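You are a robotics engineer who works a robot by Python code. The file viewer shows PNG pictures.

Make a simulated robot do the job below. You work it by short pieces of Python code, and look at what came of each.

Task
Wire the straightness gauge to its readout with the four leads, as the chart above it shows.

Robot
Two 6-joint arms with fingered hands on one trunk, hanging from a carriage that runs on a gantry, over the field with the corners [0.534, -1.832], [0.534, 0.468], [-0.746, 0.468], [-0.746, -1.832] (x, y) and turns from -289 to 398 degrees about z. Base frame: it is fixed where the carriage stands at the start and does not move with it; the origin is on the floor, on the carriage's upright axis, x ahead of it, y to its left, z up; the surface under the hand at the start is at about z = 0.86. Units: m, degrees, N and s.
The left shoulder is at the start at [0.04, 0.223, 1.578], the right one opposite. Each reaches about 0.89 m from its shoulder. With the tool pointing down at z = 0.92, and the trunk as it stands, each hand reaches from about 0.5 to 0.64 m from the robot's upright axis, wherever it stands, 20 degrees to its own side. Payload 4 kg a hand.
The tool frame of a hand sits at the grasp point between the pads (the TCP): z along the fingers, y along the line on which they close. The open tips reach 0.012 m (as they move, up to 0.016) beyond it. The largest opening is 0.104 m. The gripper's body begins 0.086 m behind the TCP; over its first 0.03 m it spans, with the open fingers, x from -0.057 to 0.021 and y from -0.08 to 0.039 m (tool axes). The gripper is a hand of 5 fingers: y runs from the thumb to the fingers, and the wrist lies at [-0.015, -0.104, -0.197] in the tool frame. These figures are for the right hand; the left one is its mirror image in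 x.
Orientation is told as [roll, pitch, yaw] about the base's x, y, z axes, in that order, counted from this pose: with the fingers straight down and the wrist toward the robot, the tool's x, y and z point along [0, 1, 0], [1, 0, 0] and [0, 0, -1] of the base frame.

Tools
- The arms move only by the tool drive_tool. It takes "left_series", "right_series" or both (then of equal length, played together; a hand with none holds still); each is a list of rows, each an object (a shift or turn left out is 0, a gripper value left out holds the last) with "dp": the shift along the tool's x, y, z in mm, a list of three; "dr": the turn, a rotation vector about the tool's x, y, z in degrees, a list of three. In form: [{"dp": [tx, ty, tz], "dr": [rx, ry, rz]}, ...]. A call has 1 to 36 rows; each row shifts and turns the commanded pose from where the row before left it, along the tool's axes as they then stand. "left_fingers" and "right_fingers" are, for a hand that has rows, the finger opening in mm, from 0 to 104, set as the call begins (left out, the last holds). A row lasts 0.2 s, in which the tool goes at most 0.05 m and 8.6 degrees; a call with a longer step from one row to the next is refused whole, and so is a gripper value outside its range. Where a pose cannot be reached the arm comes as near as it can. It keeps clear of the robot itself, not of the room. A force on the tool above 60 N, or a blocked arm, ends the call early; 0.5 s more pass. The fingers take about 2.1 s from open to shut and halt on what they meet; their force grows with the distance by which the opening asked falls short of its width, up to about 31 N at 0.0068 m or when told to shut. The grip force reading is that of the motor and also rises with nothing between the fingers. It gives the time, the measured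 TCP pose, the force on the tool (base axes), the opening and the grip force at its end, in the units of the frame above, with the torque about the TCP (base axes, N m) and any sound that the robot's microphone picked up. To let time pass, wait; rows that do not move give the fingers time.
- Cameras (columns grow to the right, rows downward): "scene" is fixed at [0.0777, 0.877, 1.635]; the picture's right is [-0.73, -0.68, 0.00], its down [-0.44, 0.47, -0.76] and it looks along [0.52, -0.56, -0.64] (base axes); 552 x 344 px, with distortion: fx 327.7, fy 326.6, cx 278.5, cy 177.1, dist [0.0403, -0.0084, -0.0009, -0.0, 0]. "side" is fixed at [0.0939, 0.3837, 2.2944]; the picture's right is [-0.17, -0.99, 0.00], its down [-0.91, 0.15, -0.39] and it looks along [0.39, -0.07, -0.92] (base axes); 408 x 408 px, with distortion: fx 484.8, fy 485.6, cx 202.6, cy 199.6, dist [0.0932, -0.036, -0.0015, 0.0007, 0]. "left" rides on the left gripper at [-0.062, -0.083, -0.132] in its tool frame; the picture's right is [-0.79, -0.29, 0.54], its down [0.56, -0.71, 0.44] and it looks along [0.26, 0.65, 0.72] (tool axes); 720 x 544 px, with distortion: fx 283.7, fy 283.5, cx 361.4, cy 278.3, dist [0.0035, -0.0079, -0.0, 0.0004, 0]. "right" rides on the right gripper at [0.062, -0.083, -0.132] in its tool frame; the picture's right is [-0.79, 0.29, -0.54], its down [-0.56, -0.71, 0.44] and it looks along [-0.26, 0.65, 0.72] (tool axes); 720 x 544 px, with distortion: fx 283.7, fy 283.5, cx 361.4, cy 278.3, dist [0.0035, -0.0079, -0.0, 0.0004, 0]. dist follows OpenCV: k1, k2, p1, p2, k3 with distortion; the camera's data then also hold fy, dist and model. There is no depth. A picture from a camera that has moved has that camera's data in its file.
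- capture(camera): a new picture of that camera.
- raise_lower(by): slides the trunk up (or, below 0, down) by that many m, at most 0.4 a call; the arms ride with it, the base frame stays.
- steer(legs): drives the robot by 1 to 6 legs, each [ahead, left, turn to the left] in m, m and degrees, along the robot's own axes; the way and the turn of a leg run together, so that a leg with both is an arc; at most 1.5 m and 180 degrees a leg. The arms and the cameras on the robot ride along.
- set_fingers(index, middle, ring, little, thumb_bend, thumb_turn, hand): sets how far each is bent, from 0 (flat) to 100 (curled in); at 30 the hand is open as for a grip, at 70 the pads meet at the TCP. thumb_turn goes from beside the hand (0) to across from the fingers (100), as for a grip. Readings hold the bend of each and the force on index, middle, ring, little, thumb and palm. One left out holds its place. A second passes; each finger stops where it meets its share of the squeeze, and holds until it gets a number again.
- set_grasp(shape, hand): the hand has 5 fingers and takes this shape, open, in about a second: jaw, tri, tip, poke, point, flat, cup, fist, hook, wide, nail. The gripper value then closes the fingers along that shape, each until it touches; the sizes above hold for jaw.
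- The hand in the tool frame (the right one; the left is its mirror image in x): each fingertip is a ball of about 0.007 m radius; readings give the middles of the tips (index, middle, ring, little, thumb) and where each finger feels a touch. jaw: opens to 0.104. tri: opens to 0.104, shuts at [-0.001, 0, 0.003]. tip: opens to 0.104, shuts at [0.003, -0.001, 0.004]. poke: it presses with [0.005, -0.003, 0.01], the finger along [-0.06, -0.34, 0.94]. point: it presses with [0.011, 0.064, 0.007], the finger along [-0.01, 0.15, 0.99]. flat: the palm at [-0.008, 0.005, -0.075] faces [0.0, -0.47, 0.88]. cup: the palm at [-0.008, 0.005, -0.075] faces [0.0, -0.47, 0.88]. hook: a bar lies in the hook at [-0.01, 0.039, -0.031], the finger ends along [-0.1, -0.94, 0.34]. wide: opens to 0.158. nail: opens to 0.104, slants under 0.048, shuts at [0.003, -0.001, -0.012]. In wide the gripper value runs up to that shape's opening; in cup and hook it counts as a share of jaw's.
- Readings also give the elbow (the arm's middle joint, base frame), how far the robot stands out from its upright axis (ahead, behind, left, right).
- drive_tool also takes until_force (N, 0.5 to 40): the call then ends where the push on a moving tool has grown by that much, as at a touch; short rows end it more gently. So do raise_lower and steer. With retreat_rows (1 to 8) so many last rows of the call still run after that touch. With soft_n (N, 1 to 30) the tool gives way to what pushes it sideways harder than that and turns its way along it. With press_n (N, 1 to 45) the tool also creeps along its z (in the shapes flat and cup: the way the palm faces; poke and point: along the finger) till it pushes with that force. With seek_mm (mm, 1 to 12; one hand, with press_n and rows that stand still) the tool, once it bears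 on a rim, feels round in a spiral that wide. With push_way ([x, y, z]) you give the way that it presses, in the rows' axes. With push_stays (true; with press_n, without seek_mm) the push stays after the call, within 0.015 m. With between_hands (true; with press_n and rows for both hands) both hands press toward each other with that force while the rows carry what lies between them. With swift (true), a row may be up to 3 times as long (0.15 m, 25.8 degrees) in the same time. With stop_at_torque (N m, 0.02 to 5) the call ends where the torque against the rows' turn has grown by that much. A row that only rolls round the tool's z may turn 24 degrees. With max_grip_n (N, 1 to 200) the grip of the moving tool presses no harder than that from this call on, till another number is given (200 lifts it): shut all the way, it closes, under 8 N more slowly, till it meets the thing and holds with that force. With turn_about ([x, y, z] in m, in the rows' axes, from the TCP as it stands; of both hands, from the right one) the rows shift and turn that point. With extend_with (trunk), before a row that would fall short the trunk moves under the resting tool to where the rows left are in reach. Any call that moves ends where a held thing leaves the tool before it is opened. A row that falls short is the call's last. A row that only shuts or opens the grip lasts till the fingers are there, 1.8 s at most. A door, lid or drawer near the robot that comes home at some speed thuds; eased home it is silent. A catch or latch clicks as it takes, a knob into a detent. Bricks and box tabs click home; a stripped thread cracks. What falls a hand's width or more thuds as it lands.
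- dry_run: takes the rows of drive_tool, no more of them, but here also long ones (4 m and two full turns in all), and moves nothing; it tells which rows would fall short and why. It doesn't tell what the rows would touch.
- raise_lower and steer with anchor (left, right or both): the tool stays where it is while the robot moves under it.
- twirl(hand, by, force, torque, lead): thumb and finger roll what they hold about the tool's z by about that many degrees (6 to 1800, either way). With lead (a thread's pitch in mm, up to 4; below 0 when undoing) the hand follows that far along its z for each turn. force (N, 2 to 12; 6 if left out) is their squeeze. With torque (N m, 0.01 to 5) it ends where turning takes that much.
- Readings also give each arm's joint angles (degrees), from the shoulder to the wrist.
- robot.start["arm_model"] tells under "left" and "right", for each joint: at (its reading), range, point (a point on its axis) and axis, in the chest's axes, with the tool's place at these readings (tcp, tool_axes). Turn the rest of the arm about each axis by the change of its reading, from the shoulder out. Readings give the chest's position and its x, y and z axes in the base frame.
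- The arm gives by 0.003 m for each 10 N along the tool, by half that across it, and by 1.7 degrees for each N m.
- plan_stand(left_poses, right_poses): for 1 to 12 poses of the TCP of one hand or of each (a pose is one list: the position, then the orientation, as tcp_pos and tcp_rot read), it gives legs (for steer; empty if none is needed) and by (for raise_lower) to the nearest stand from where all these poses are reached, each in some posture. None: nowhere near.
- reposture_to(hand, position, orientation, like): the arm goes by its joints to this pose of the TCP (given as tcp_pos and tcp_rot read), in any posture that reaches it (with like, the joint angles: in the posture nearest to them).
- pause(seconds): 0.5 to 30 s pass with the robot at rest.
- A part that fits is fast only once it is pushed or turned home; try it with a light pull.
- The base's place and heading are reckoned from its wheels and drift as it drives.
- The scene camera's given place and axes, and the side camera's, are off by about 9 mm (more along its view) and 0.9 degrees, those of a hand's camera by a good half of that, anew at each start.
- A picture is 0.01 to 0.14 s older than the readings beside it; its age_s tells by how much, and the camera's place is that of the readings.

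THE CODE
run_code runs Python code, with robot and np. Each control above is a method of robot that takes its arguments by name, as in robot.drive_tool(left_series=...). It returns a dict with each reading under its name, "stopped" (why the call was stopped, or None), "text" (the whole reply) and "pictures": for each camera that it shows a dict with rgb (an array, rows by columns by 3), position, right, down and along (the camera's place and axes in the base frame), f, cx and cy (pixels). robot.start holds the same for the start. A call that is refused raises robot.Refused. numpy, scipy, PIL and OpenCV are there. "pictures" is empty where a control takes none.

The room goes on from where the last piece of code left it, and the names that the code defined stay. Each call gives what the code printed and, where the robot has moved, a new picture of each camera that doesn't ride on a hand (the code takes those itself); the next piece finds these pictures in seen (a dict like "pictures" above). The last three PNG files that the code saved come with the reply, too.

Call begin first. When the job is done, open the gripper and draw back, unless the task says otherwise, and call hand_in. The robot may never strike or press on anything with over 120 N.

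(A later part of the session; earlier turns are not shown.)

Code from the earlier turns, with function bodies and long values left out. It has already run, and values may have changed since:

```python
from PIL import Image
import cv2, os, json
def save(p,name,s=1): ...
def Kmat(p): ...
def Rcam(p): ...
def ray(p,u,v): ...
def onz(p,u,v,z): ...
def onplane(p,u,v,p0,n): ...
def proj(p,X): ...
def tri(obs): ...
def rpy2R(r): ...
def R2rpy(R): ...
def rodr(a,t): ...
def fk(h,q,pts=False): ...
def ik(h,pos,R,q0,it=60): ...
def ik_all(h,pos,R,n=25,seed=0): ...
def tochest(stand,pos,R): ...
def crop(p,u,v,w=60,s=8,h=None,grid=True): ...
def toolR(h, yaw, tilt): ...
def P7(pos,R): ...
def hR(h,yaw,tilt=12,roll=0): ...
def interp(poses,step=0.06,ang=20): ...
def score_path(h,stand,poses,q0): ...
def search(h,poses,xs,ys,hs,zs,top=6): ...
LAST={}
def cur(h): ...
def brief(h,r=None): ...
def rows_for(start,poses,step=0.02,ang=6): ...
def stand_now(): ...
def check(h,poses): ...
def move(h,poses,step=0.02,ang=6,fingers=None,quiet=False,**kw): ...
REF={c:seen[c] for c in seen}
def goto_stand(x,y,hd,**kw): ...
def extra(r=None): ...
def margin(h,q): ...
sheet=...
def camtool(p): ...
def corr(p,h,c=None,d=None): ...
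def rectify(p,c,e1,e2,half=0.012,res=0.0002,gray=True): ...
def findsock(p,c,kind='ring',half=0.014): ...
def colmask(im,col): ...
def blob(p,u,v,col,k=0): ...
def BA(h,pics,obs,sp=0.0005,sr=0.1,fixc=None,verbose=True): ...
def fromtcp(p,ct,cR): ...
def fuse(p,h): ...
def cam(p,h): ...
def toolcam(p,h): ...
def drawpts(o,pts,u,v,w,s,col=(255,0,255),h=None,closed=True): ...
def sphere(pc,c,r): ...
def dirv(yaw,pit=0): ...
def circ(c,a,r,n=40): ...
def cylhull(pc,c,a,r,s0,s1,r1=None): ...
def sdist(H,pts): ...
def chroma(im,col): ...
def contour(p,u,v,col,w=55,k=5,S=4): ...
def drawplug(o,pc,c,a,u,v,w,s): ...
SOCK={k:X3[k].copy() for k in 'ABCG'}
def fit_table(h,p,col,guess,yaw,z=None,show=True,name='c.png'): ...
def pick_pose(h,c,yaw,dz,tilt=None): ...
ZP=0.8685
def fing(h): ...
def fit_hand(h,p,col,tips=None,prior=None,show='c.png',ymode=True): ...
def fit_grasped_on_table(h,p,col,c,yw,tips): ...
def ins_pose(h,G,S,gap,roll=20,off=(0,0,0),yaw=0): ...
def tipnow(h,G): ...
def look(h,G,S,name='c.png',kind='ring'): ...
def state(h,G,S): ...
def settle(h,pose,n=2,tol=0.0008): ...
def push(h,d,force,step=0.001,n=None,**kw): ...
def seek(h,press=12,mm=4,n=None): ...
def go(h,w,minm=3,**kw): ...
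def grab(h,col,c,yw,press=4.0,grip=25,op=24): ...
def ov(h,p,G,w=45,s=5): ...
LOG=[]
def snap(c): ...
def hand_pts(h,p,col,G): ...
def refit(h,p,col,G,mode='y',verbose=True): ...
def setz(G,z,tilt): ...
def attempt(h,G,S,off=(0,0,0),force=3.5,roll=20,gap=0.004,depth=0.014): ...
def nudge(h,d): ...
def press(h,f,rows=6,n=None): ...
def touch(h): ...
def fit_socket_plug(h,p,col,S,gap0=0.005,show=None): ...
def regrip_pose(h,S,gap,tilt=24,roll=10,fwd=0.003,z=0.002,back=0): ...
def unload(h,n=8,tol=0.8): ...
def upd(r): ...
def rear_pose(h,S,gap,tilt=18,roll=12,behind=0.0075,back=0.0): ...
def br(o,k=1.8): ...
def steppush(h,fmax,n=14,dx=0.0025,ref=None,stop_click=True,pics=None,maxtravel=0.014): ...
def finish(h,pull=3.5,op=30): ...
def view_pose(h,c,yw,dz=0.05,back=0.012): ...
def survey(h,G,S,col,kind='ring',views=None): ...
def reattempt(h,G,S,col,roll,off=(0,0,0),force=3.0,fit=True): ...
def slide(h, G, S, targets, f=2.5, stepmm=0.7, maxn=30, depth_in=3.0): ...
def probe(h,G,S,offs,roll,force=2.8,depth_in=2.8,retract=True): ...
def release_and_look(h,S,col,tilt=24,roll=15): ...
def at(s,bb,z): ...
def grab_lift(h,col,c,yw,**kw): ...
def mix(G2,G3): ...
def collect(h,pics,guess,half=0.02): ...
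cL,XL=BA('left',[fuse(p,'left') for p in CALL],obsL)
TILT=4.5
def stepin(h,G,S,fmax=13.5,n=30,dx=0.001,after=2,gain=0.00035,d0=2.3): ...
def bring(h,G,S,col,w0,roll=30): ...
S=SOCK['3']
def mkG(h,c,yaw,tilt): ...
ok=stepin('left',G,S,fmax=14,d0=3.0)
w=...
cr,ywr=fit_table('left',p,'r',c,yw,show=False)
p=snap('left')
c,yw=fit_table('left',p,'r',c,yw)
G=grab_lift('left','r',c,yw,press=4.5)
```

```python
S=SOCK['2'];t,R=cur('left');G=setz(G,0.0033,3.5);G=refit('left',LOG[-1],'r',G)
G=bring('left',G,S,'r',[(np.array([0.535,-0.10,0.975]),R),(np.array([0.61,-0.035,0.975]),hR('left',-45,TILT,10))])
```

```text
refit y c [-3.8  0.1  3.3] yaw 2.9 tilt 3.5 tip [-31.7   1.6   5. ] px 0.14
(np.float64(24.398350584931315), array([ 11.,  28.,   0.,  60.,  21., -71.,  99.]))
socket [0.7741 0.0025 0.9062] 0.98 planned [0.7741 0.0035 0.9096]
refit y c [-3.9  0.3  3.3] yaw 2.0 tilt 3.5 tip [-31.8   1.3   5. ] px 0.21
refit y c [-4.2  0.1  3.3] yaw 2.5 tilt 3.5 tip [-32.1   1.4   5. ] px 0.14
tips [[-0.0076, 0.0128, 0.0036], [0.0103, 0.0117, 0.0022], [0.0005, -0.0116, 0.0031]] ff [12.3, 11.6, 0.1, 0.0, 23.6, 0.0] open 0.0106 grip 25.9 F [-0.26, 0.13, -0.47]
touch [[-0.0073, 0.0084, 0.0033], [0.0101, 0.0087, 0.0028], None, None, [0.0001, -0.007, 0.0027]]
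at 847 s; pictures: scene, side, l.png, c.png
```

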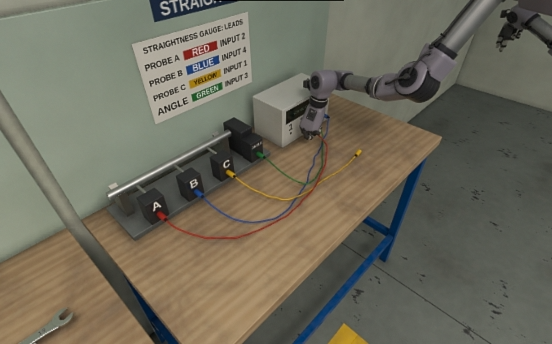

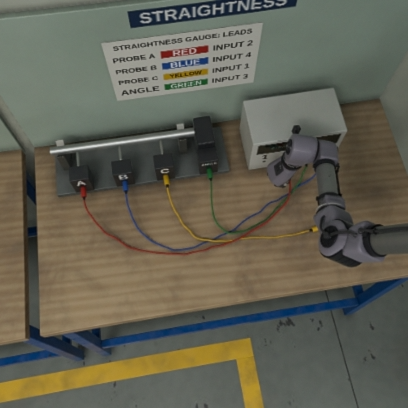

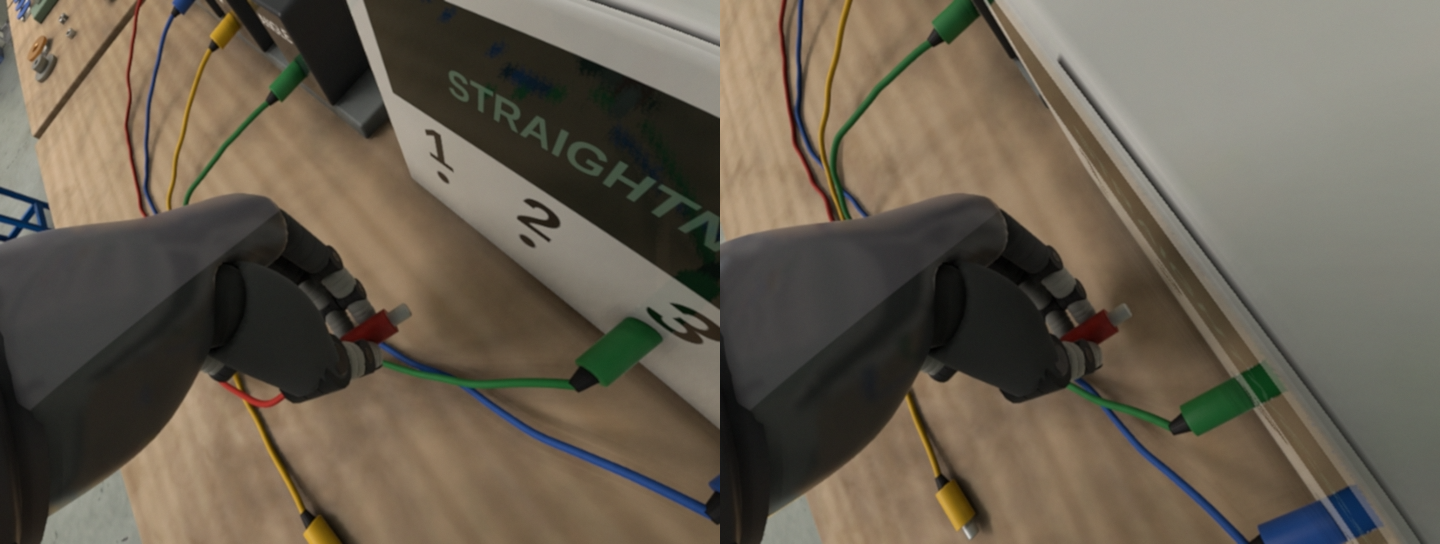

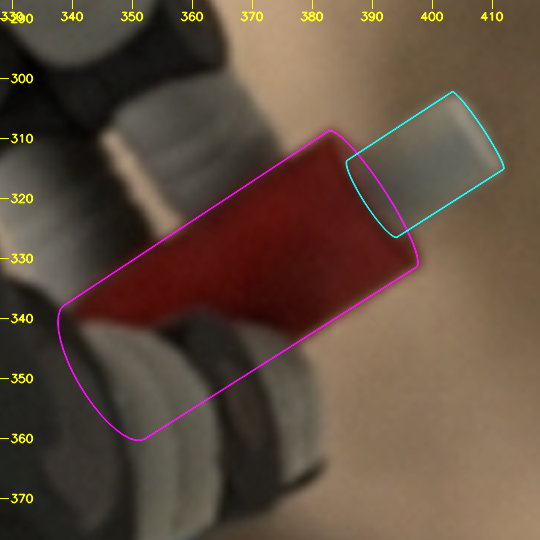

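```python
r=go('left',ins_pose('left',G,S,0.006,roll=30),step=0.004,quiet=True,until_force=3);upd(robot.pause(seconds=0.5));state('left',G,S)
if not r['stopped']:
    ok=probe('left',G,S,[(0.4,1.1),(0.4,2.4),(0.4,-0.3),(-1.0,1.1),(1.8,1.1)],30,depth_in=1.4);print(ok)
    if ok: ok=stepin('left',G,S,fmax=14,d0=2.8);print(ok);touch('left')
```

```text
tip-socket mm [-7.7 -0.5  0.2] ang [0.4 0.3] F [-0.08, 0.15, -0.22] [-0.2, -0.2, 0.4] T [0.01, 0.0, -0.04] ff [12.2, 11.6, 0.1, 0.1, 23.6, 0.0]
(0.4, 1.1) start [-2.   0.9  2.2] end [ 3.4  0.2 -0.1] F [-0.7  0.2  0.4] op 0.0105
True
0 [ 3.5  0.6 -0.2] [-2.  -0.4  0.6] [-0.01, -0.03, -0.01] 0.0105 [11.6, 11.5, 24.0, 0.0] 
1 [ 3.7  0.8 -0.5] [-2.4 -0.4  0.5] [-0.01, 0.01, -0.02] 0.0105 [11.5, 11.9, 24.1, 0.0] 
2 [ 3.9  0.7 -0.1] [-4.  -0.3  0.7] [0.03, 0.0, -0.04] 0.0099 [12.3, 10.8, 23.3, 0.0] 
3 [6.5 0.3 0.7] [-3.4 -0.2  1.1] [0.03, -0.04, 0.0] 0.0099 [12.4, 10.7, 23.5, 0.1] 
4 [6.5 0.4 1. ] [-3.6  0.3  0.7] [0.0, -0.02, -0.04] 0.0099 [12.3, 10.8, 23.4, 0.0] 
5 [6.9 0.3 0.9] [-5.4 -0.3  0.7] [-0.01, -0.03, 0.01] 0.0104 [12.7, 10.1, 23.6, 0.0] 
6 [5.9 1.5 1.3] [-5.9 -0.3  1. ] [0.01, 0.02, -0.02] 0.0102 [12.6, 10.2, 23.8, 0.0] 
7 [6.9 0.1 1.3] [-5.5  0.   0.6] [0.0, 0.0, -0.04] 0.0103 [13.0, 10.3, 23.5, 0.0] 
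8 [6.6 1.6 1.4] [-7.4  0.2  0.5] [0.01, 0.0, -0.07] 0.0103 [13.1, 10.4, 23.5, 0.1] 
9 [6.9 1.6 1.3] [-8.6  0.5  0.4] [0.0, 0.0, -0.02] 0.0103 [13.0, 10.6, 23.5, 0.1] 
10 [8.8 0.4 1. ] [-9.7  0.2  0.1] [0.0, 0.05, -0.04] 0.0103 [12.8, 10.8, 23.5, 0.1] 
11 [9.1 0.5 0.7] [-10.3   0.1   0.4] [-0.01, 0.04, -0.04] 0.0103 [12.5, 10.8, 23.7, 0.0] 
12 [10.3  1.4  1. ] [-10.8   0.3   0.9] [-0.01, 0.06, -0.05] 0.0103 [12.6, 10.8, 23.5, 0.0] 
13 [10.8  1.9  0.8] [-12.   -0.3   0.9] [-0.02, 0.02, -0.02] 0.0103 [11.8, 11.0, 23.7, 0.0] 
>>>  heard: snap
14 [11.1  1.1  1.4] [-9.9 -0.6 -0. ] [-0.01, 0.0, -0.05] 0.0098 [11.4, 10.5, 22.4, 0.0] 
15 [13.7  0.7  1.5] [-9.2 -0.4 -0.2] [0.03, 0.05, -0.07] 0.0098 [11.6, 10.5, 22.4, 0.0] 
16 [13.8  0.5  1. ] [-10.4  -0.4   0.1] [0.01, 0.03, -0.04] 0.0098 [11.9, 10.3, 22.4, 0.0] 
True
touch [[-0.0066, 0.0071, 0.0031], [0.0098, 0.0071, 0.0038], None, None, [0.0006, -0.0082, 0.0026]]
at 869 s; pictures: scene, side
```

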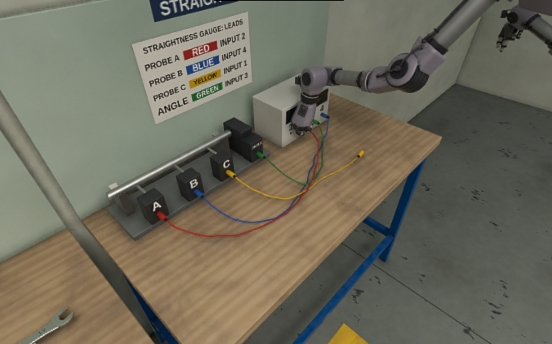

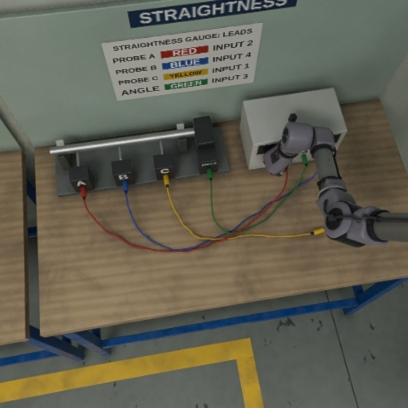

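```python
p=release_and_look('left',S,'r',tilt=24,roll=20);os.replace('c.png','c1.png');Image.open('c1.png').save('c1.png')
g=onz(robot.capture(camera='side')['pictures']['side'],319,232,0.8685)+[-0.003,0.003,0];c,yw=np.array([g[0],g[1],ZP]),-82
w=[(np.array([0.68,0.0,0.985]),hR('left',-20,10,10)),(np.array([0.59,-0.03,0.97]),hR('left',-55,4,0)),view_pose('left',c,yw,0.06,0.02)]
go('left',w,step=0.015,ang=4,fingers=24,quiet=True);upd(robot.pause(seconds=0.6))
p=snap('left');c,yw=fit_table('left',p,'y',c,yw);save(p,'l.png')
```

```text
unloaded 4 [-0.4, -0.1, -0.72] [0.02, -0.02, -0.02]
pull [-2.3 -0.1 -0.1] [ 2.2  0.6 -1.3]
pull [-2.3 -0.1  0. ] [ 3.   0.6 -1.9]
reseat [-0.5  0.6  0.1] [-3.1 -0.5  2.2]
unloaded 1 [-0.69, 0.13, -0.65] [0.03, 0.03, 0.01]
tips [[-0.0068, 0.0193, 0.0041], [0.0097, 0.0189, 0.004], [-0.0003, -0.0197, 0.0027]] ff [0.0, 0.0, 0.1, 0.1, 0.0, 0.1] open 0.0258 grip 0.0 F [-0.18, 0.37, -0.19]
gap mm -1.1 yaw -0.6 pitch 2.7 dy -0.1
plug y [ 0.5266 -0.055   0.8685] -80.1 res 0.34
at 893 s; pictures: scene, side, c1.png, c.png, l.png
```

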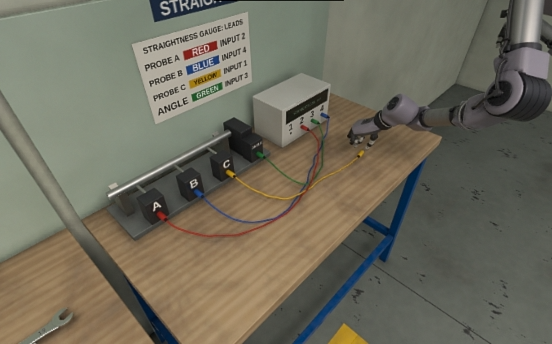

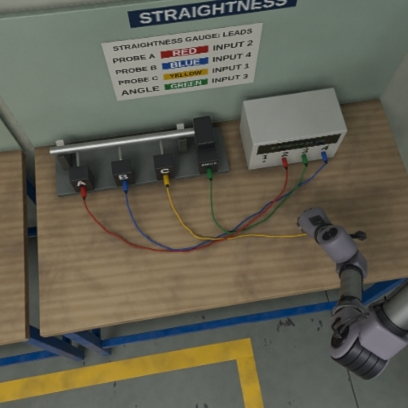

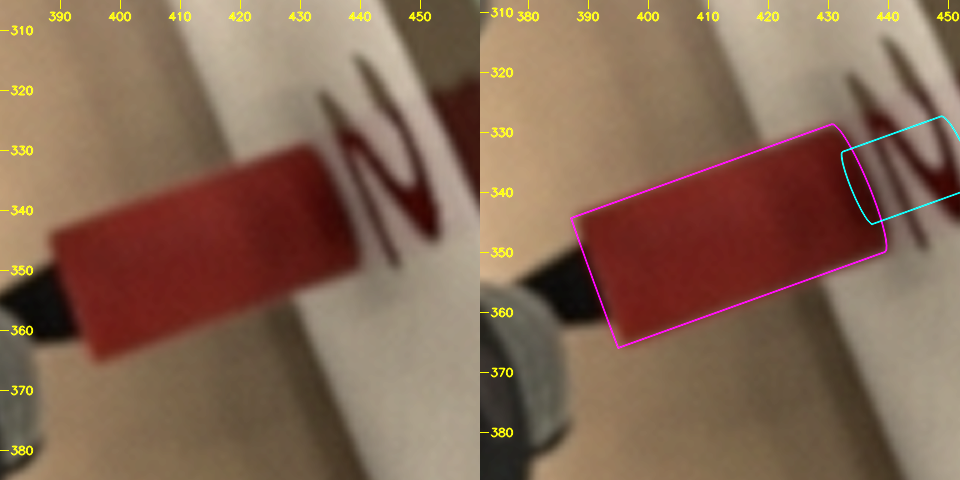

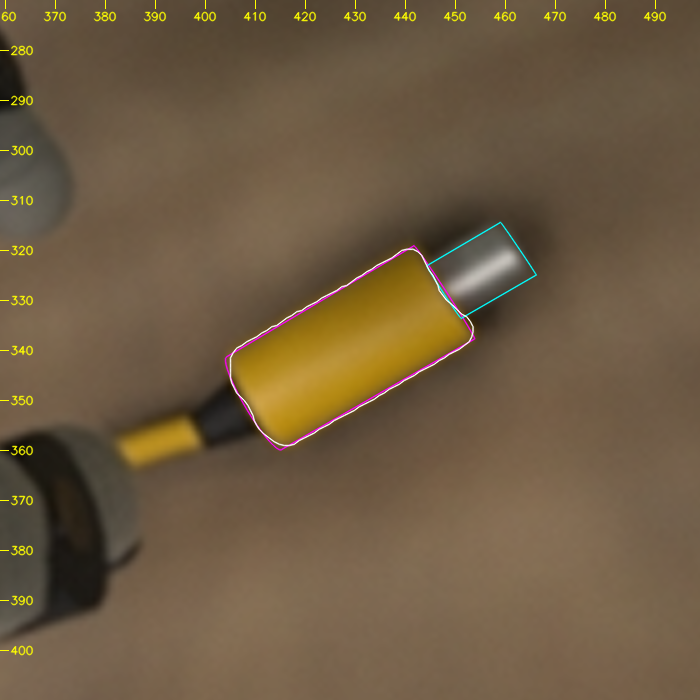

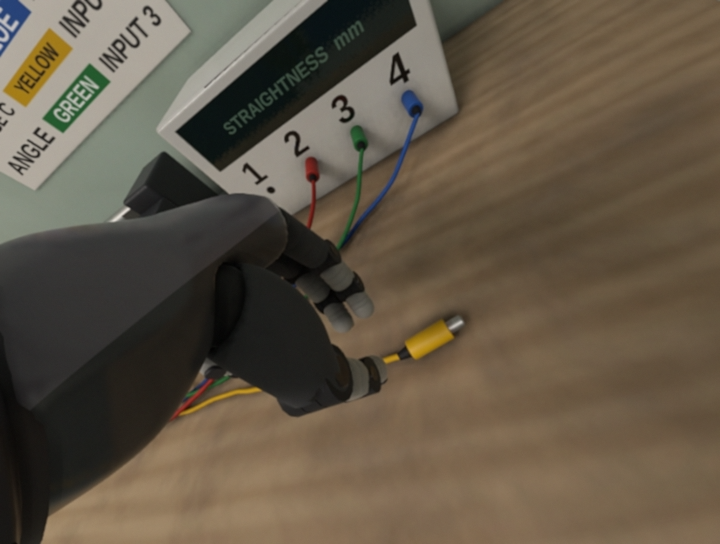

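```python
G=grab_lift('left','y',c,yw,press=4.5)
print('opening',LAST['left_opening'])
```

```text
on table c [-1.9 -2.  11.2] axis yaw -1.1 tilt 4.6 tip [-29.8  -2.5  13.4] dists [np.float64(22.6), np.float64(21.6), np.float64(19.6)]
left joints allow a turn about the tool's z of: [20.0, -140.0]
stopped in row 8 (left hand): the force on the tool changed by as much as was asked; the commanded pose now lies on the row's line, as far along as the tool got
left pos [0.5246, -0.0526, 0.8725] rot [-4.5, 0.1, 9.2] F [-0.2, 0.0, -0.1] T [0.02, -0.03, 0.0] open 0.0262 grip 0.1 q [-37.3, 15.4, 0.0, 91.5, -22.7, -24.3, 63.1] stopped: stopped in row 8 (left hand): the force on the tool changed by as much as was asked; the commanded pose now lies on the row's line, as far along as the tool got
tips [[-0.0068, 0.0193, 0.0041], [0.01, 0.0191, 0.0042], [-0.0003, -0.0197, 0.0027]] ff [0.0, 4.4, 0.1, 0.0, 0.1, 0.0] open 0.0261 grip 0.0 F [0.1, 0.18, 3.29]
left pos [0.5248, -0.0525, 0.8724] rot [-4.6, -0.1, 9.1] F [0.7, -0.3, 4.0] T [0.05, -0.07, -0.02] open 0.0261 grip 0.0 q [-37.3, 15.3, 0.0, 91.2, -23.5, -24.0, 63.6] stopped: None
tips [[-0.0066, 0.0125, 0.004], [0.0095, 0.0122, 0.003], [0.0003, -0.012, 0.0016]] ff [11.1, 13.1, 0.0, 0.0, 21.6, 0.0] open 0.0121 grip 25.4 F [0.97, 0.14, 3.08]
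left pos [0.5252, -0.0528, 0.8724] rot [-4.6, 0.0, 9.1] F [1.4, 0.3, 3.2] T [0.04, -0.02, -0.02] open 0.0121 grip 25.4 q [-37.3, 15.3, 0.0, 91.1, -23.3, -24.0, 63.5] stopped: None
left joints allow a turn about the tool's z of: [20.0, -140.0]
on table c [-1.6  0.1  4. ] axis yaw -0.5 tilt 4.6 tip [-29.5  -0.1   6.3] dists [np.float64(12.4), np.float64(11.9), np.float64(12.4)]
touch [[-0.0071, 0.0087, 0.0037], [0.0108, 0.0083, 0.0043], None, None, [0.0, -0.0076, 0.0019]]
left pos [0.5245, -0.0531, 0.8988] rot [-4.5, 0.1, 9.1] F [-0.2, -0.3, -1.5] T [0.01, -0.01, -0.01] open 0.012 grip 24.9 q [-40.2, 16.9, 0.0, 98.5, -20.0, -28.6, 61.6] stopped: None
   err mm [-0.7 -0.3 -3.6] deg 0.14
tips [[-0.0066, 0.0125, 0.004], [0.0095, 0.0122, 0.003], [0.0003, -0.012, 0.0016]] ff [11.1, 10.4, 0.0, 0.0, 21.7, 0.0] open 0.012 grip 25.1 F [-0.05, -0.09, -0.29]
touch [[-0.0074, 0.0075, 0.0025], [0.0099, 0.0078, 0.0029], None, None, [-0.0008, -0.0083, 0.0021]]
refit y c [-2.5  0.1  4. ] yaw -0.0 tilt 4.6 tip [-30.4   0.1   6.3] px 0.23
opening 0.012
at 905 s; pictures: scene, side, s.png
```

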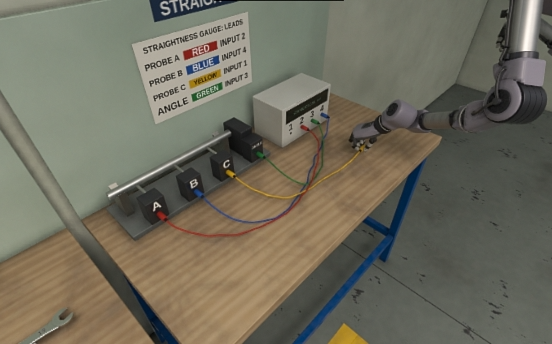

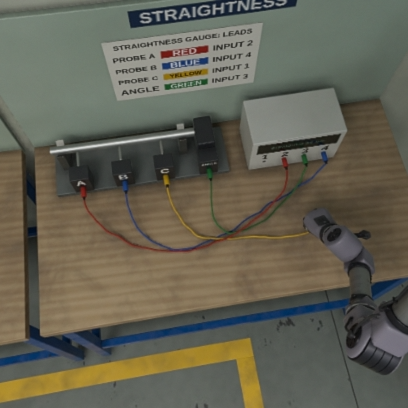

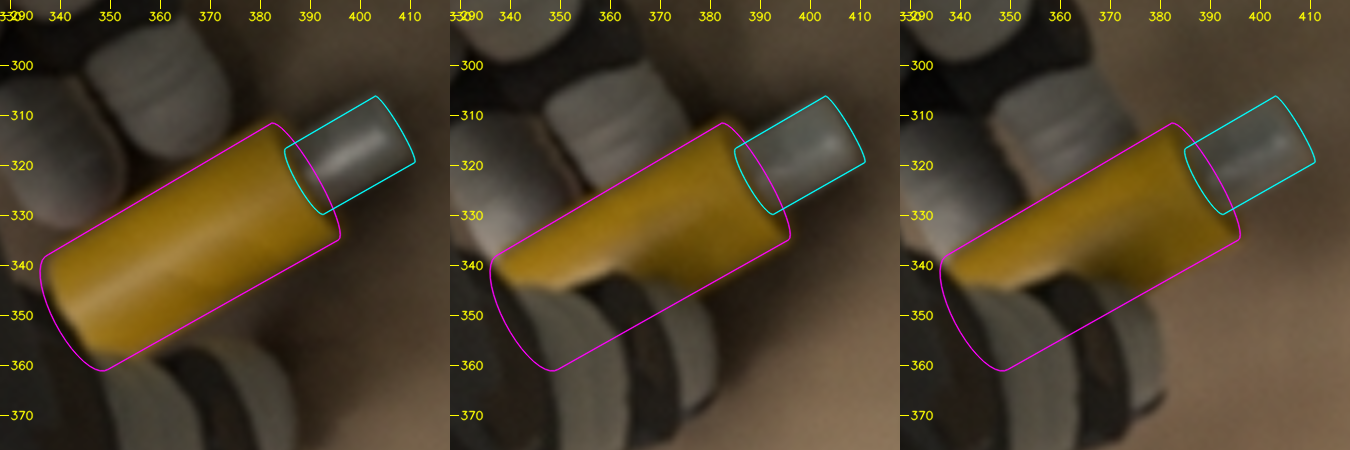

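```python
S=SOCK['1'];t,R=cur('left');G=setz(G,0.0033,4.0);G=refit('left',LOG[-1],'y',G)
G=bring('left',G,S,'y',[(np.array([0.545,-0.025,0.945]),hR('left',-65,TILT,0)),(np.array([0.61,0.035,0.955]),hR('left',-35,TILT,10))])
```

```text
refit y c [-2.7 -0.4  3.3] yaw -0.1 tilt 4.0 tip [-30.6  -0.4   5.3] px 0.19
(np.float64(24.55389916268514), array([ 14.,  33.,   0.,  50.,  27., -68.,  94.]))
socket [0.7741 0.0681 0.9054] 0.97 planned [0.7741 0.0685 0.9096]
refit y c [-2.8 -0.4  3.3] yaw 1.3 tilt 4.0 tip [-30.7   0.2   5.3] px 1.38
left pos [0.7164, 0.0729, 0.9134] rot [-4.9, 29.8, 88.5] F [0.2, 0.3, -0.2] T [-0.01, 0.0, -0.01] open 0.0107 grip 24.4 q [-1.0, 36.6, 0.0, 67.8, 30.8, -68.3, 101.4] stopped: None
   err mm [1.3 2.4 1.4] deg 0.25
refit y c [-2.9 -0.5  3.3] yaw 0.7 tilt 4.0 tip [-30.8  -0.2   5.3] px 0.87
tips [[-0.0066, 0.0125, 0.004], [0.0106, 0.0121, 0.0024], [-0.0002, -0.0125, 0.0032]] ff [12.1, 11.9, 0.0, 0.1, 23.5, 0.1] open 0.0107 grip 24.9 F [-0.56, -0.08, -0.35]
touch [[-0.0064, 0.0074, 0.0039], [0.009, 0.0061, 0.0025], None, None, [0.0006, -0.0086, 0.0024]]
at 914 s; pictures: scene, side, l.png, c.png
```

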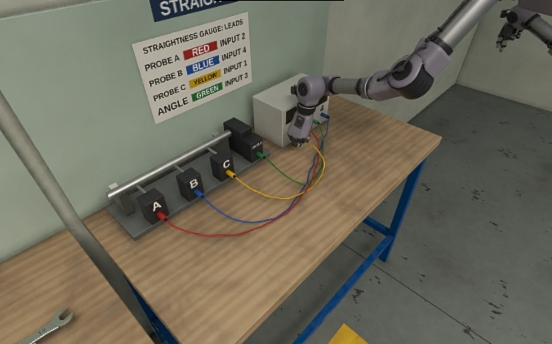

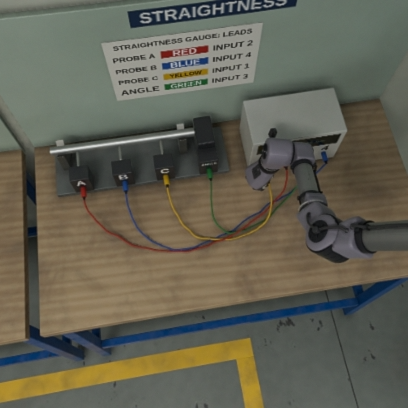

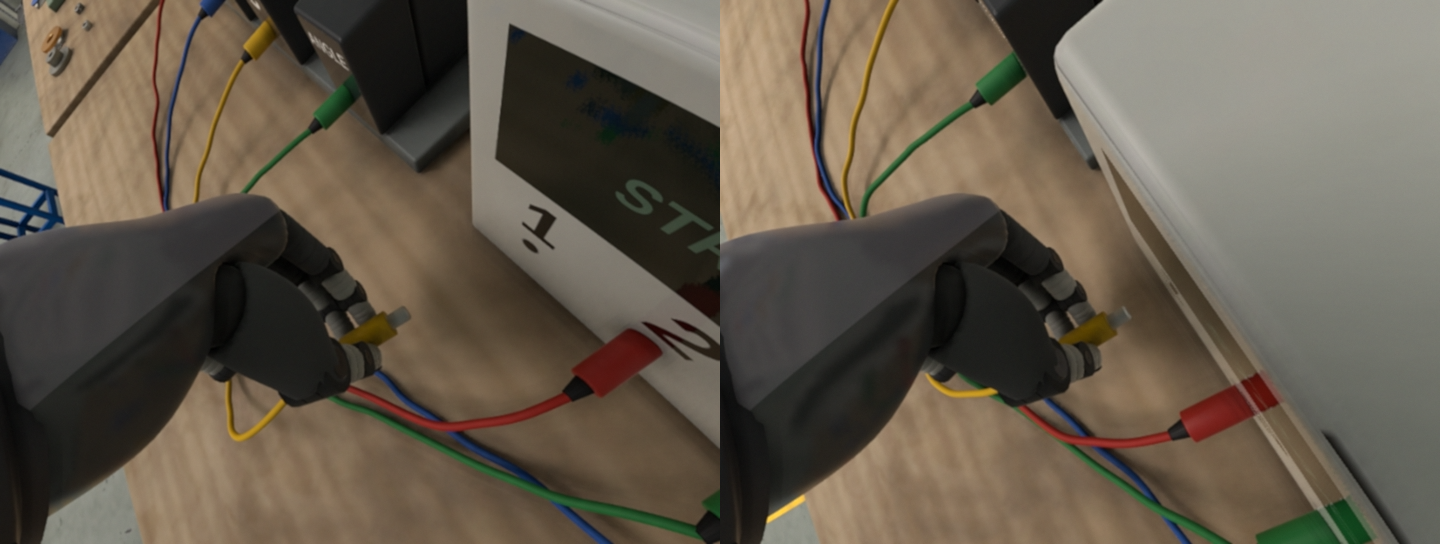

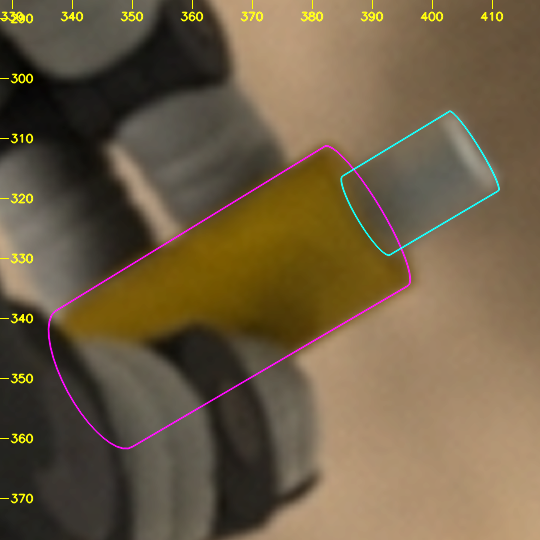

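```python
r=go('left',ins_pose('left',G,S,0.006,roll=30),step=0.004,quiet=True,until_force=3);upd(robot.pause(seconds=0.5));state('left',G,S)
if not r['stopped']:
    ok=probe('left',G,S,[(0.5,1.1),(0.5,2.4),(0.5,-0.3),(-0.9,1.1),(1.9,1.1)],30,depth_in=1.6);print(ok)
    if ok: ok=stepin('left',G,S,fmax=14,d0=2.8);print(ok);touch('left')
```

```text
tip-socket mm [-5.7 -1.1  0.9] ang [0.1 0.3] F [0.12, -0.14, -0.26] [0.1, 0.2, 0.2] T [0.0, 0.0, 0.0] ff [12.4, 10.8, 0.0, 0.0, 22.9, 0.1]
(0.5, 1.1) start [-3.2  1.7  2.3] end [3.3 0.3 0.9] F [-1.1  0.2 -1.1] op 0.0105
True
0 [3.8 0.4 0.5] [-2.7 -0.7 -0.3] [0.0, 0.01, 0.0] 0.0105 [12.0, 11.2, 23.5, 0.1] 
1 [4.  0.5 0.6] [-3.  -0.3  0.1] [-0.04, -0.03, -0.08] 0.0106 [11.6, 10.2, 23.0, 0.1] 
2 [ 4.8  1.2 -0.4] [-3.4 -0.8  0.9] [0.0, 0.0, -0.06] 0.0107 [12.2, 9.9, 22.7, 0.0] 
3 [ 5.   1.5 -0.3] [-3.8 -0.9  0. ] [-0.01, -0.02, -0.03] 0.0107 [11.7, 10.1, 22.9, 0.0] 
4 [5.2 0.6 1.7] [-4.8 -0.6  0.2] [-0.01, 0.0, -0.04] 0.0107 [11.8, 10.4, 22.9, 0.0] 
5 [5.6 0.3 1.5] [-6.  -0.7  0.6] [0.03, -0.01, -0.07] 0.0107 [12.1, 10.3, 22.8, 0.0] 
6 [6.2 0.7 0.2] [-6.8 -0.2  0.1] [0.01, -0.01, 0.01] 0.0107 [12.0, 10.3, 22.8, 0.0] 
7 [6.7 0.7 0.4] [-7.6  0.3  0.2] [-0.03, 0.0, -0.01] 0.0106 [12.4, 10.1, 22.7, 0.0] 
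8 [ 7.7  1.1 -0.4] [-8.7 -0.2  0.7] [0.01, -0.01, -0.04] 0.0106 [12.3, 9.5, 22.4, 0.1] 
9 [ 7.9  0.8 -0.2] [-9.6  0.4  0.7] [0.01, 0.02, -0.02] 0.0106 [12.8, 9.6, 22.1, 0.0] 
10 [ 8.5  1.7 -0.3] [-11.1   0.1   1.5] [-0.04, -0.01, -0.02] 0.0106 [11.9, 10.0, 22.6, 0.0] 
11 [ 9.   1.9 -0.1] [-12.   -0.1   0.7] [-0.03, 0.0, -0.05] 0.0106 [11.8, 9.9, 22.5, 0.0] 
12 [ 9.   1.8 -0.3] [-12.1  -0.1   0.8] [-0.02, 0.0, -0.09] 0.0106 [12.0, 9.9, 22.6, 0.1] 
>>>  heard: snap
13 [12.2  0.4  0.5] [-9.  -0.3 -0.6] [0.02, 0.02, -0.05] 0.0106 [12.9, 9.5, 21.8, 0.0] 
14 [12.6  0.3  0. ] [-10.5   0.3  -0.2] [-0.02, -0.02, -0.02] 0.0106 [12.8, 9.7, 22.0, 0.1] 
15 [12.7  0.8  0.3] [-11.4  -0.3  -0.6] [0.01, 0.01, -0.04] 0.0105 [12.3, 9.9, 22.2, 0.0] 
True
touch [[-0.006, 0.0072, 0.0028], [0.0099, 0.0059, 0.002], None, None, [0.0001, -0.0082, 0.0034]]
at 936 s; pictures: scene, side
```

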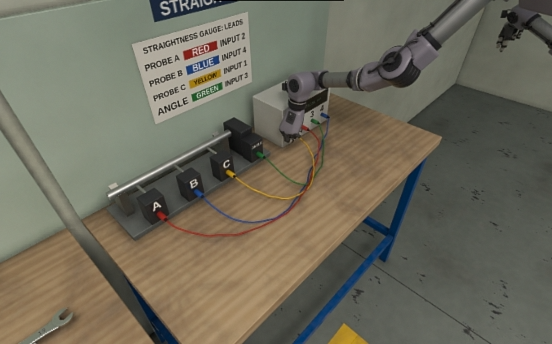

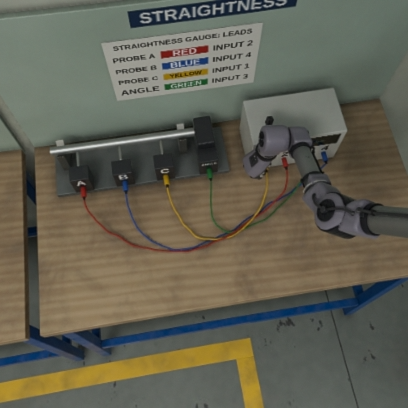

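```python
p=release_and_look('left',S,'y',tilt=24,roll=20)
go('left',[(np.array([0.715,0.02,0.985]),hR('left',0,18,25)),(np.array([0.735,-0.03,0.985]),hR('left',0,24,28))],step=0.01,ang=3,quiet=True,until_force=4);upd(robot.pause(seconds=0.6))
p=snap('left');save(p,'l.png',1.8)
```

```text
unloaded 4 [1.47, -1.18, 0.0] [0.02, -0.05, 0.04]
pull [-1.5 -0.3  1.1] [ 2.6 -0.3 -1.2]
reseat [ 0.3 -0.7  0.4] [-4.2 -1.  -0.5]
unloaded 3 [-0.44, -0.39, -0.63] [-0.03, -0.02, 0.0]
tips [[-0.006, 0.019, 0.0035], [0.0104, 0.0191, 0.0038], [-0.0006, -0.0212, 0.003]] ff [0.1, 0.1, 0.1, 0.0, 0.0, 0.0] open 0.0263 grip 0.0 F [-0.09, -0.02, 0.01]
gap mm -0.7 yaw -0.0 pitch 3.0 dy 0.3
at 962 s; pictures: scene, side, c.png, l.png
```

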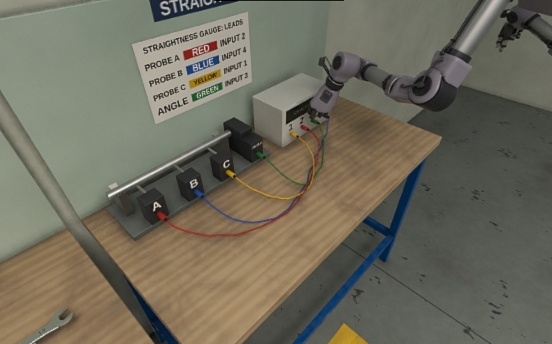

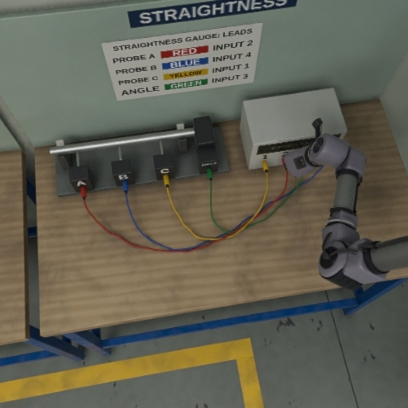

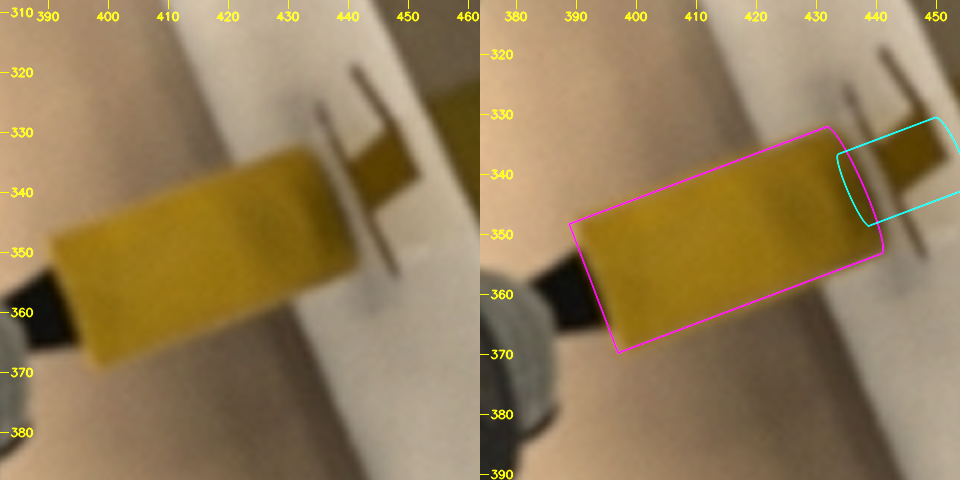

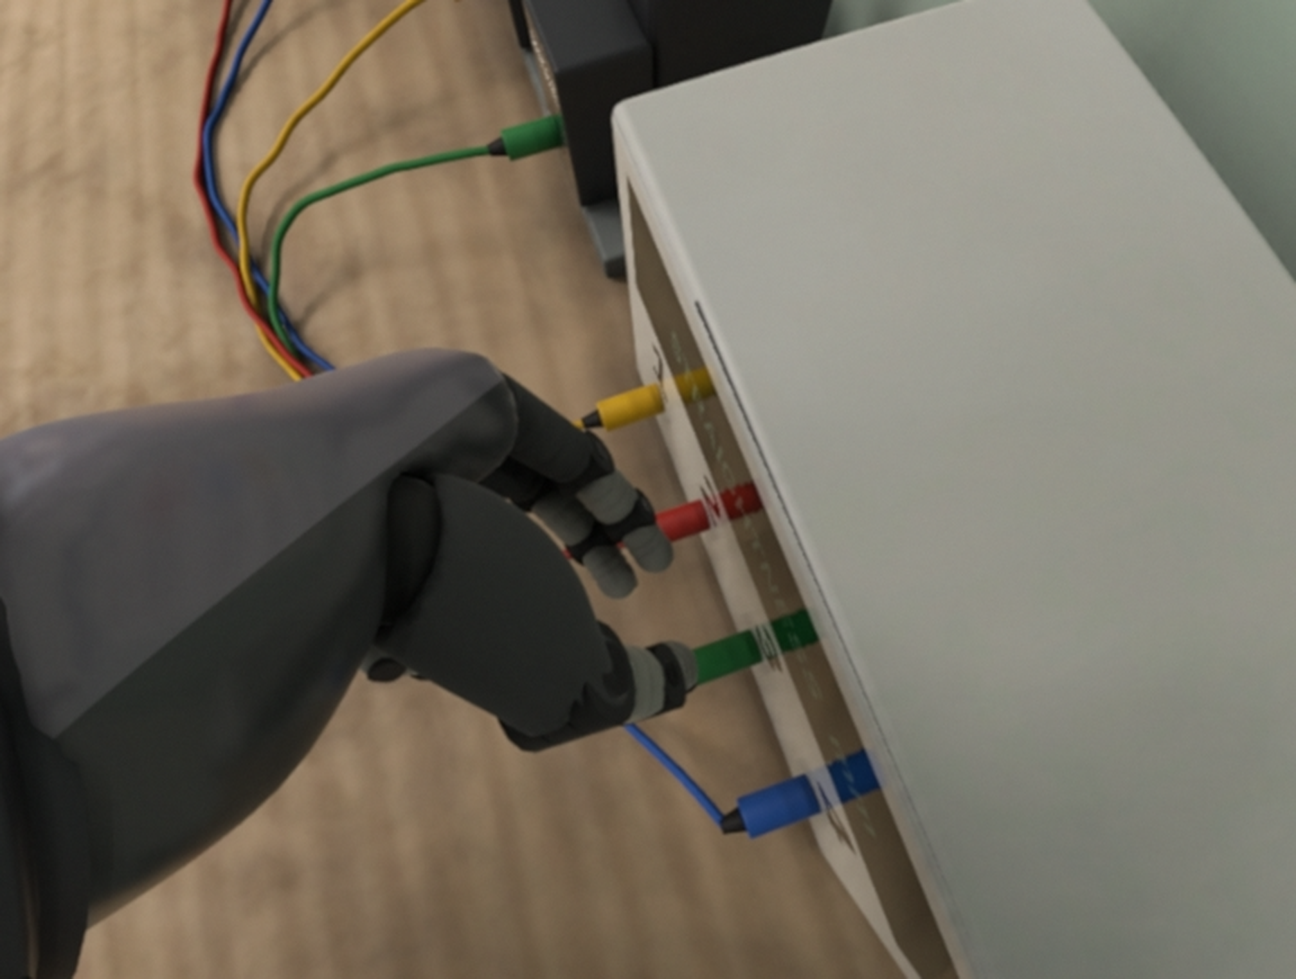

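```python
done=False
for y_ in [0.30,0.26,0.22,0.18]:
    w=[(np.array([0.69,0.0,1.02]),hR('left',0,15,15)),(np.array([0.69,y_,1.01]),hR('left',0,12,0)),(np.array([0.725,y_,1.0]),hR('left',0,16,0))]
    m=check('left',w);print(y_,m)
    if m[0]>6: done=True;break
if done:
    go('left',w,step=0.015,ang=4,quiet=True);upd(robot.pause(seconds=0.6));p=snap('left');save(p,'l.png',1.5);pc=cam(p,'left');ims=[]
    for S_ in [[0.7737,0.6476,0.9095],[0.7737,0.5177,0.9095],[0.7737,0.3877,0.9095],[0.7737,0.2478,0.9095]]:
        S_=np.array(S_);u,v=proj(pc,S_-[0.012,0,0])[0];ims.append(br(crop(p,u,v,30,7),1.5))
    save(sheet(ims,4),'c.png')
```

```text
0.3 (np.float64(25.5105760519953), array([-11.,  51.,   0.,  61.,  13., -54., 118.]))
at 969 s; pictures: scene, side, l.png, c.png
```

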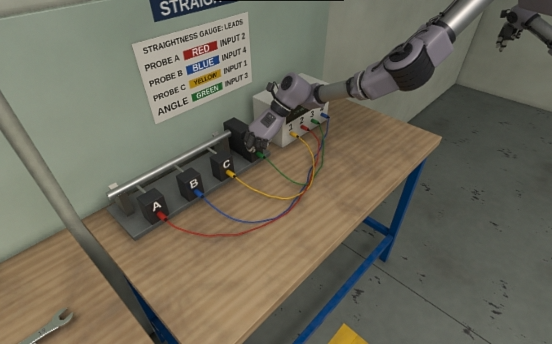

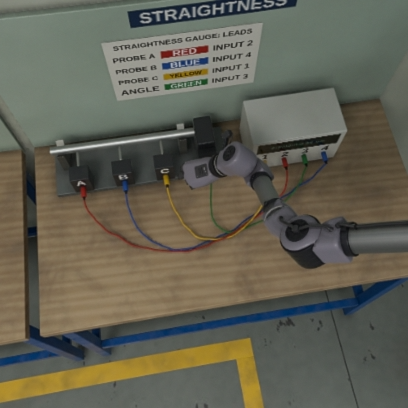

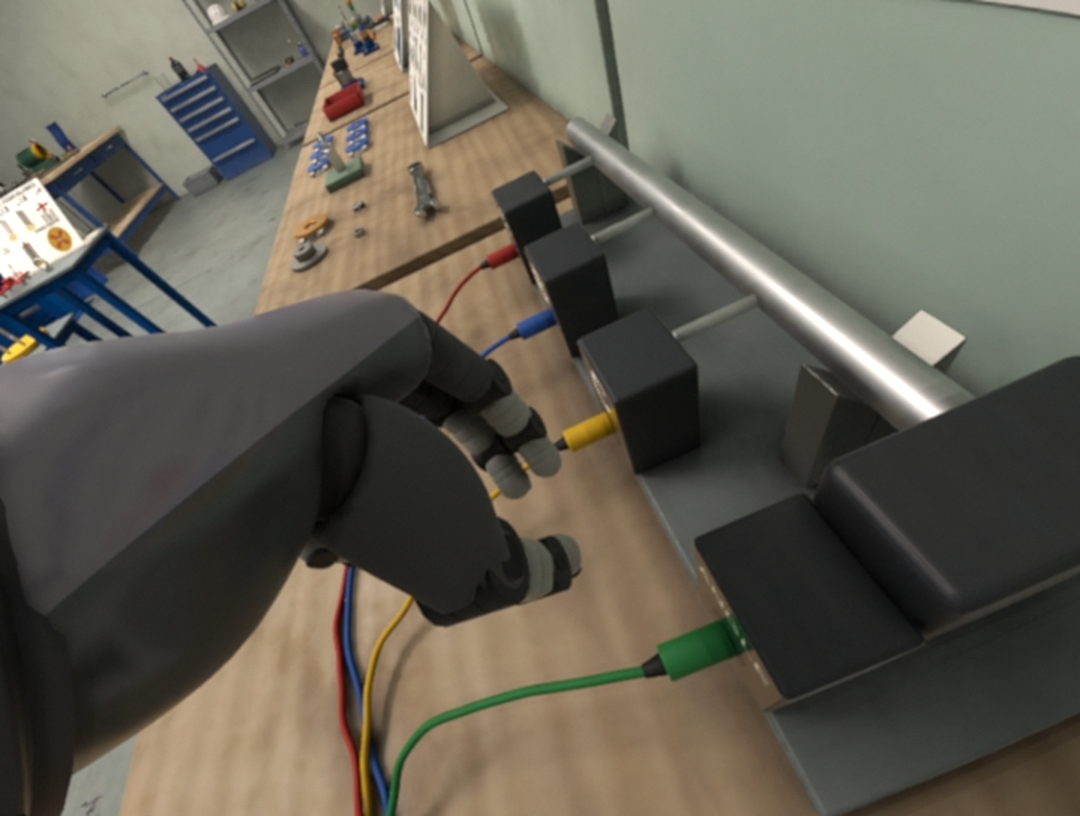

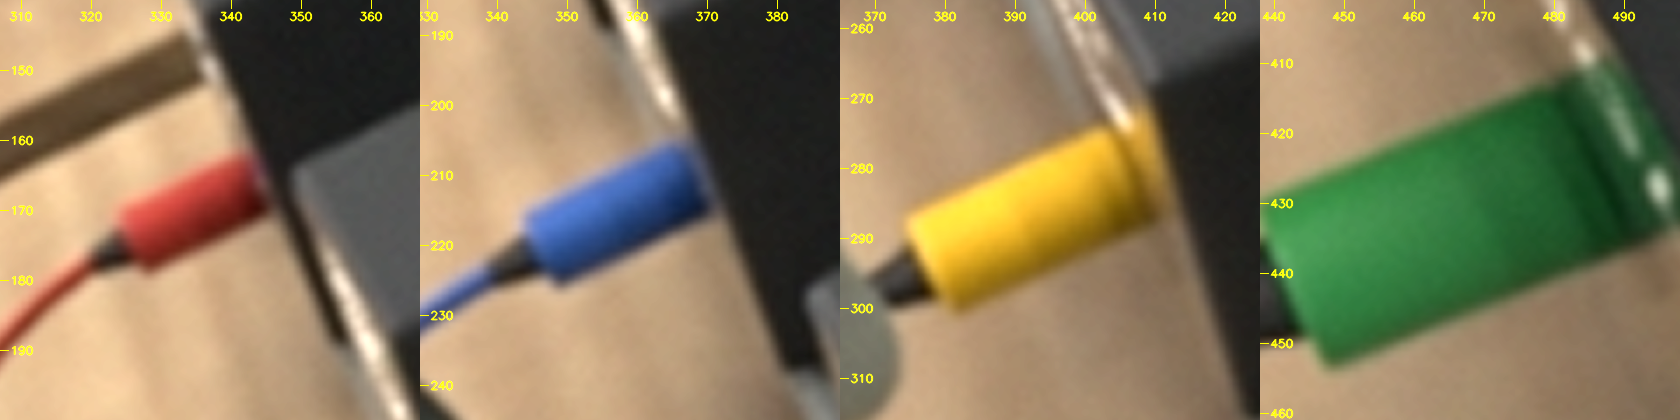

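```python
go('left',[(np.array([0.66,0.20,1.04]),hR('left',-10,10,0)),(np.array([0.62,-0.05,1.07]),hR('left',-50,5,0)),(np.array([0.59,-0.14,1.08]),hR('left',-100,0,0))],step=0.02,ang=5)
upd(robot.set_grasp(shape='jaw',hand='left'));upd(robot.set_grasp(shape='jaw',hand='right'))
goto_stand(-0.15,-0.34,-21.2);upd(robot.pause(seconds=3));brief('left');brief('right')
F={c_:robot.capture(camera=c_)['pictures'][c_] for c_ in('side','scene')}
save(F['side'],'side.png',3)
a_=REF['side']['rgb'];b_=F['side']['rgb']
for n,(u0,v0,u1,v1) in dict(gauge=(45,112,225,168),readout=(236,84,350,150)).items():
    g0=a_[v0:v1,u0:u1].mean(2).astype(np.float32);g1=b_[v0:v1,u0:u1].mean(2).astype(np.float32)
    W=np.eye(2,3,dtype=np.float32);cc_,W=cv2.findTransformECC(g0,g1,W,cv2.MOTION_EUCLIDEAN);print(n,'shift px',W[:,2].round(2),'turn deg',np.degrees(W[1,0]).round(2),round(cc_,3))
```

```text
left pos [0.591, -0.1405, 1.0784] rot [0.5, 0.0, -9.9] F [0.3, -0.5, 0.3] T [-0.05, 0.01, 0.01] open 0.0263 grip 0.0 q [-31.0, 18.3, 0.0, 133.6, 0.1, -67.2, 25.6] stopped: None
   err mm [ 1.  -0.5 -1.6] deg 0.51
stand [-0.1444, -0.3381, -21.2] None
left pos [0.271, -0.1419, 1.0776] rot [0.4, 0.0, -10.2] F [0.4, 0.2, 0.0] T [0.01, 0.01, 0.04] open 0.0976 grip 0.1 q [-30.9, 18.2, 0.0, 133.6, 0.1, -67.3, 25.6] stopped: None
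right pos [0.0491, -0.8187, 1.0987] rot [0.2, 0.0, -66.0] F [0.1, 0.7, -1.5] T [0.0, 0.03, 0.01] open 0.0978 grip 0.1 q [-16.2, 10.5, 0.0, 126.9, -17.3, -85.3, 47.4] stopped: None
gauge shift px [-0.05 -0.06] turn deg 0.05 0.998
readout shift px [-0.01  0.14] turn deg -0.07 0.998
at 984 s; pictures: scene, side, side.png
```

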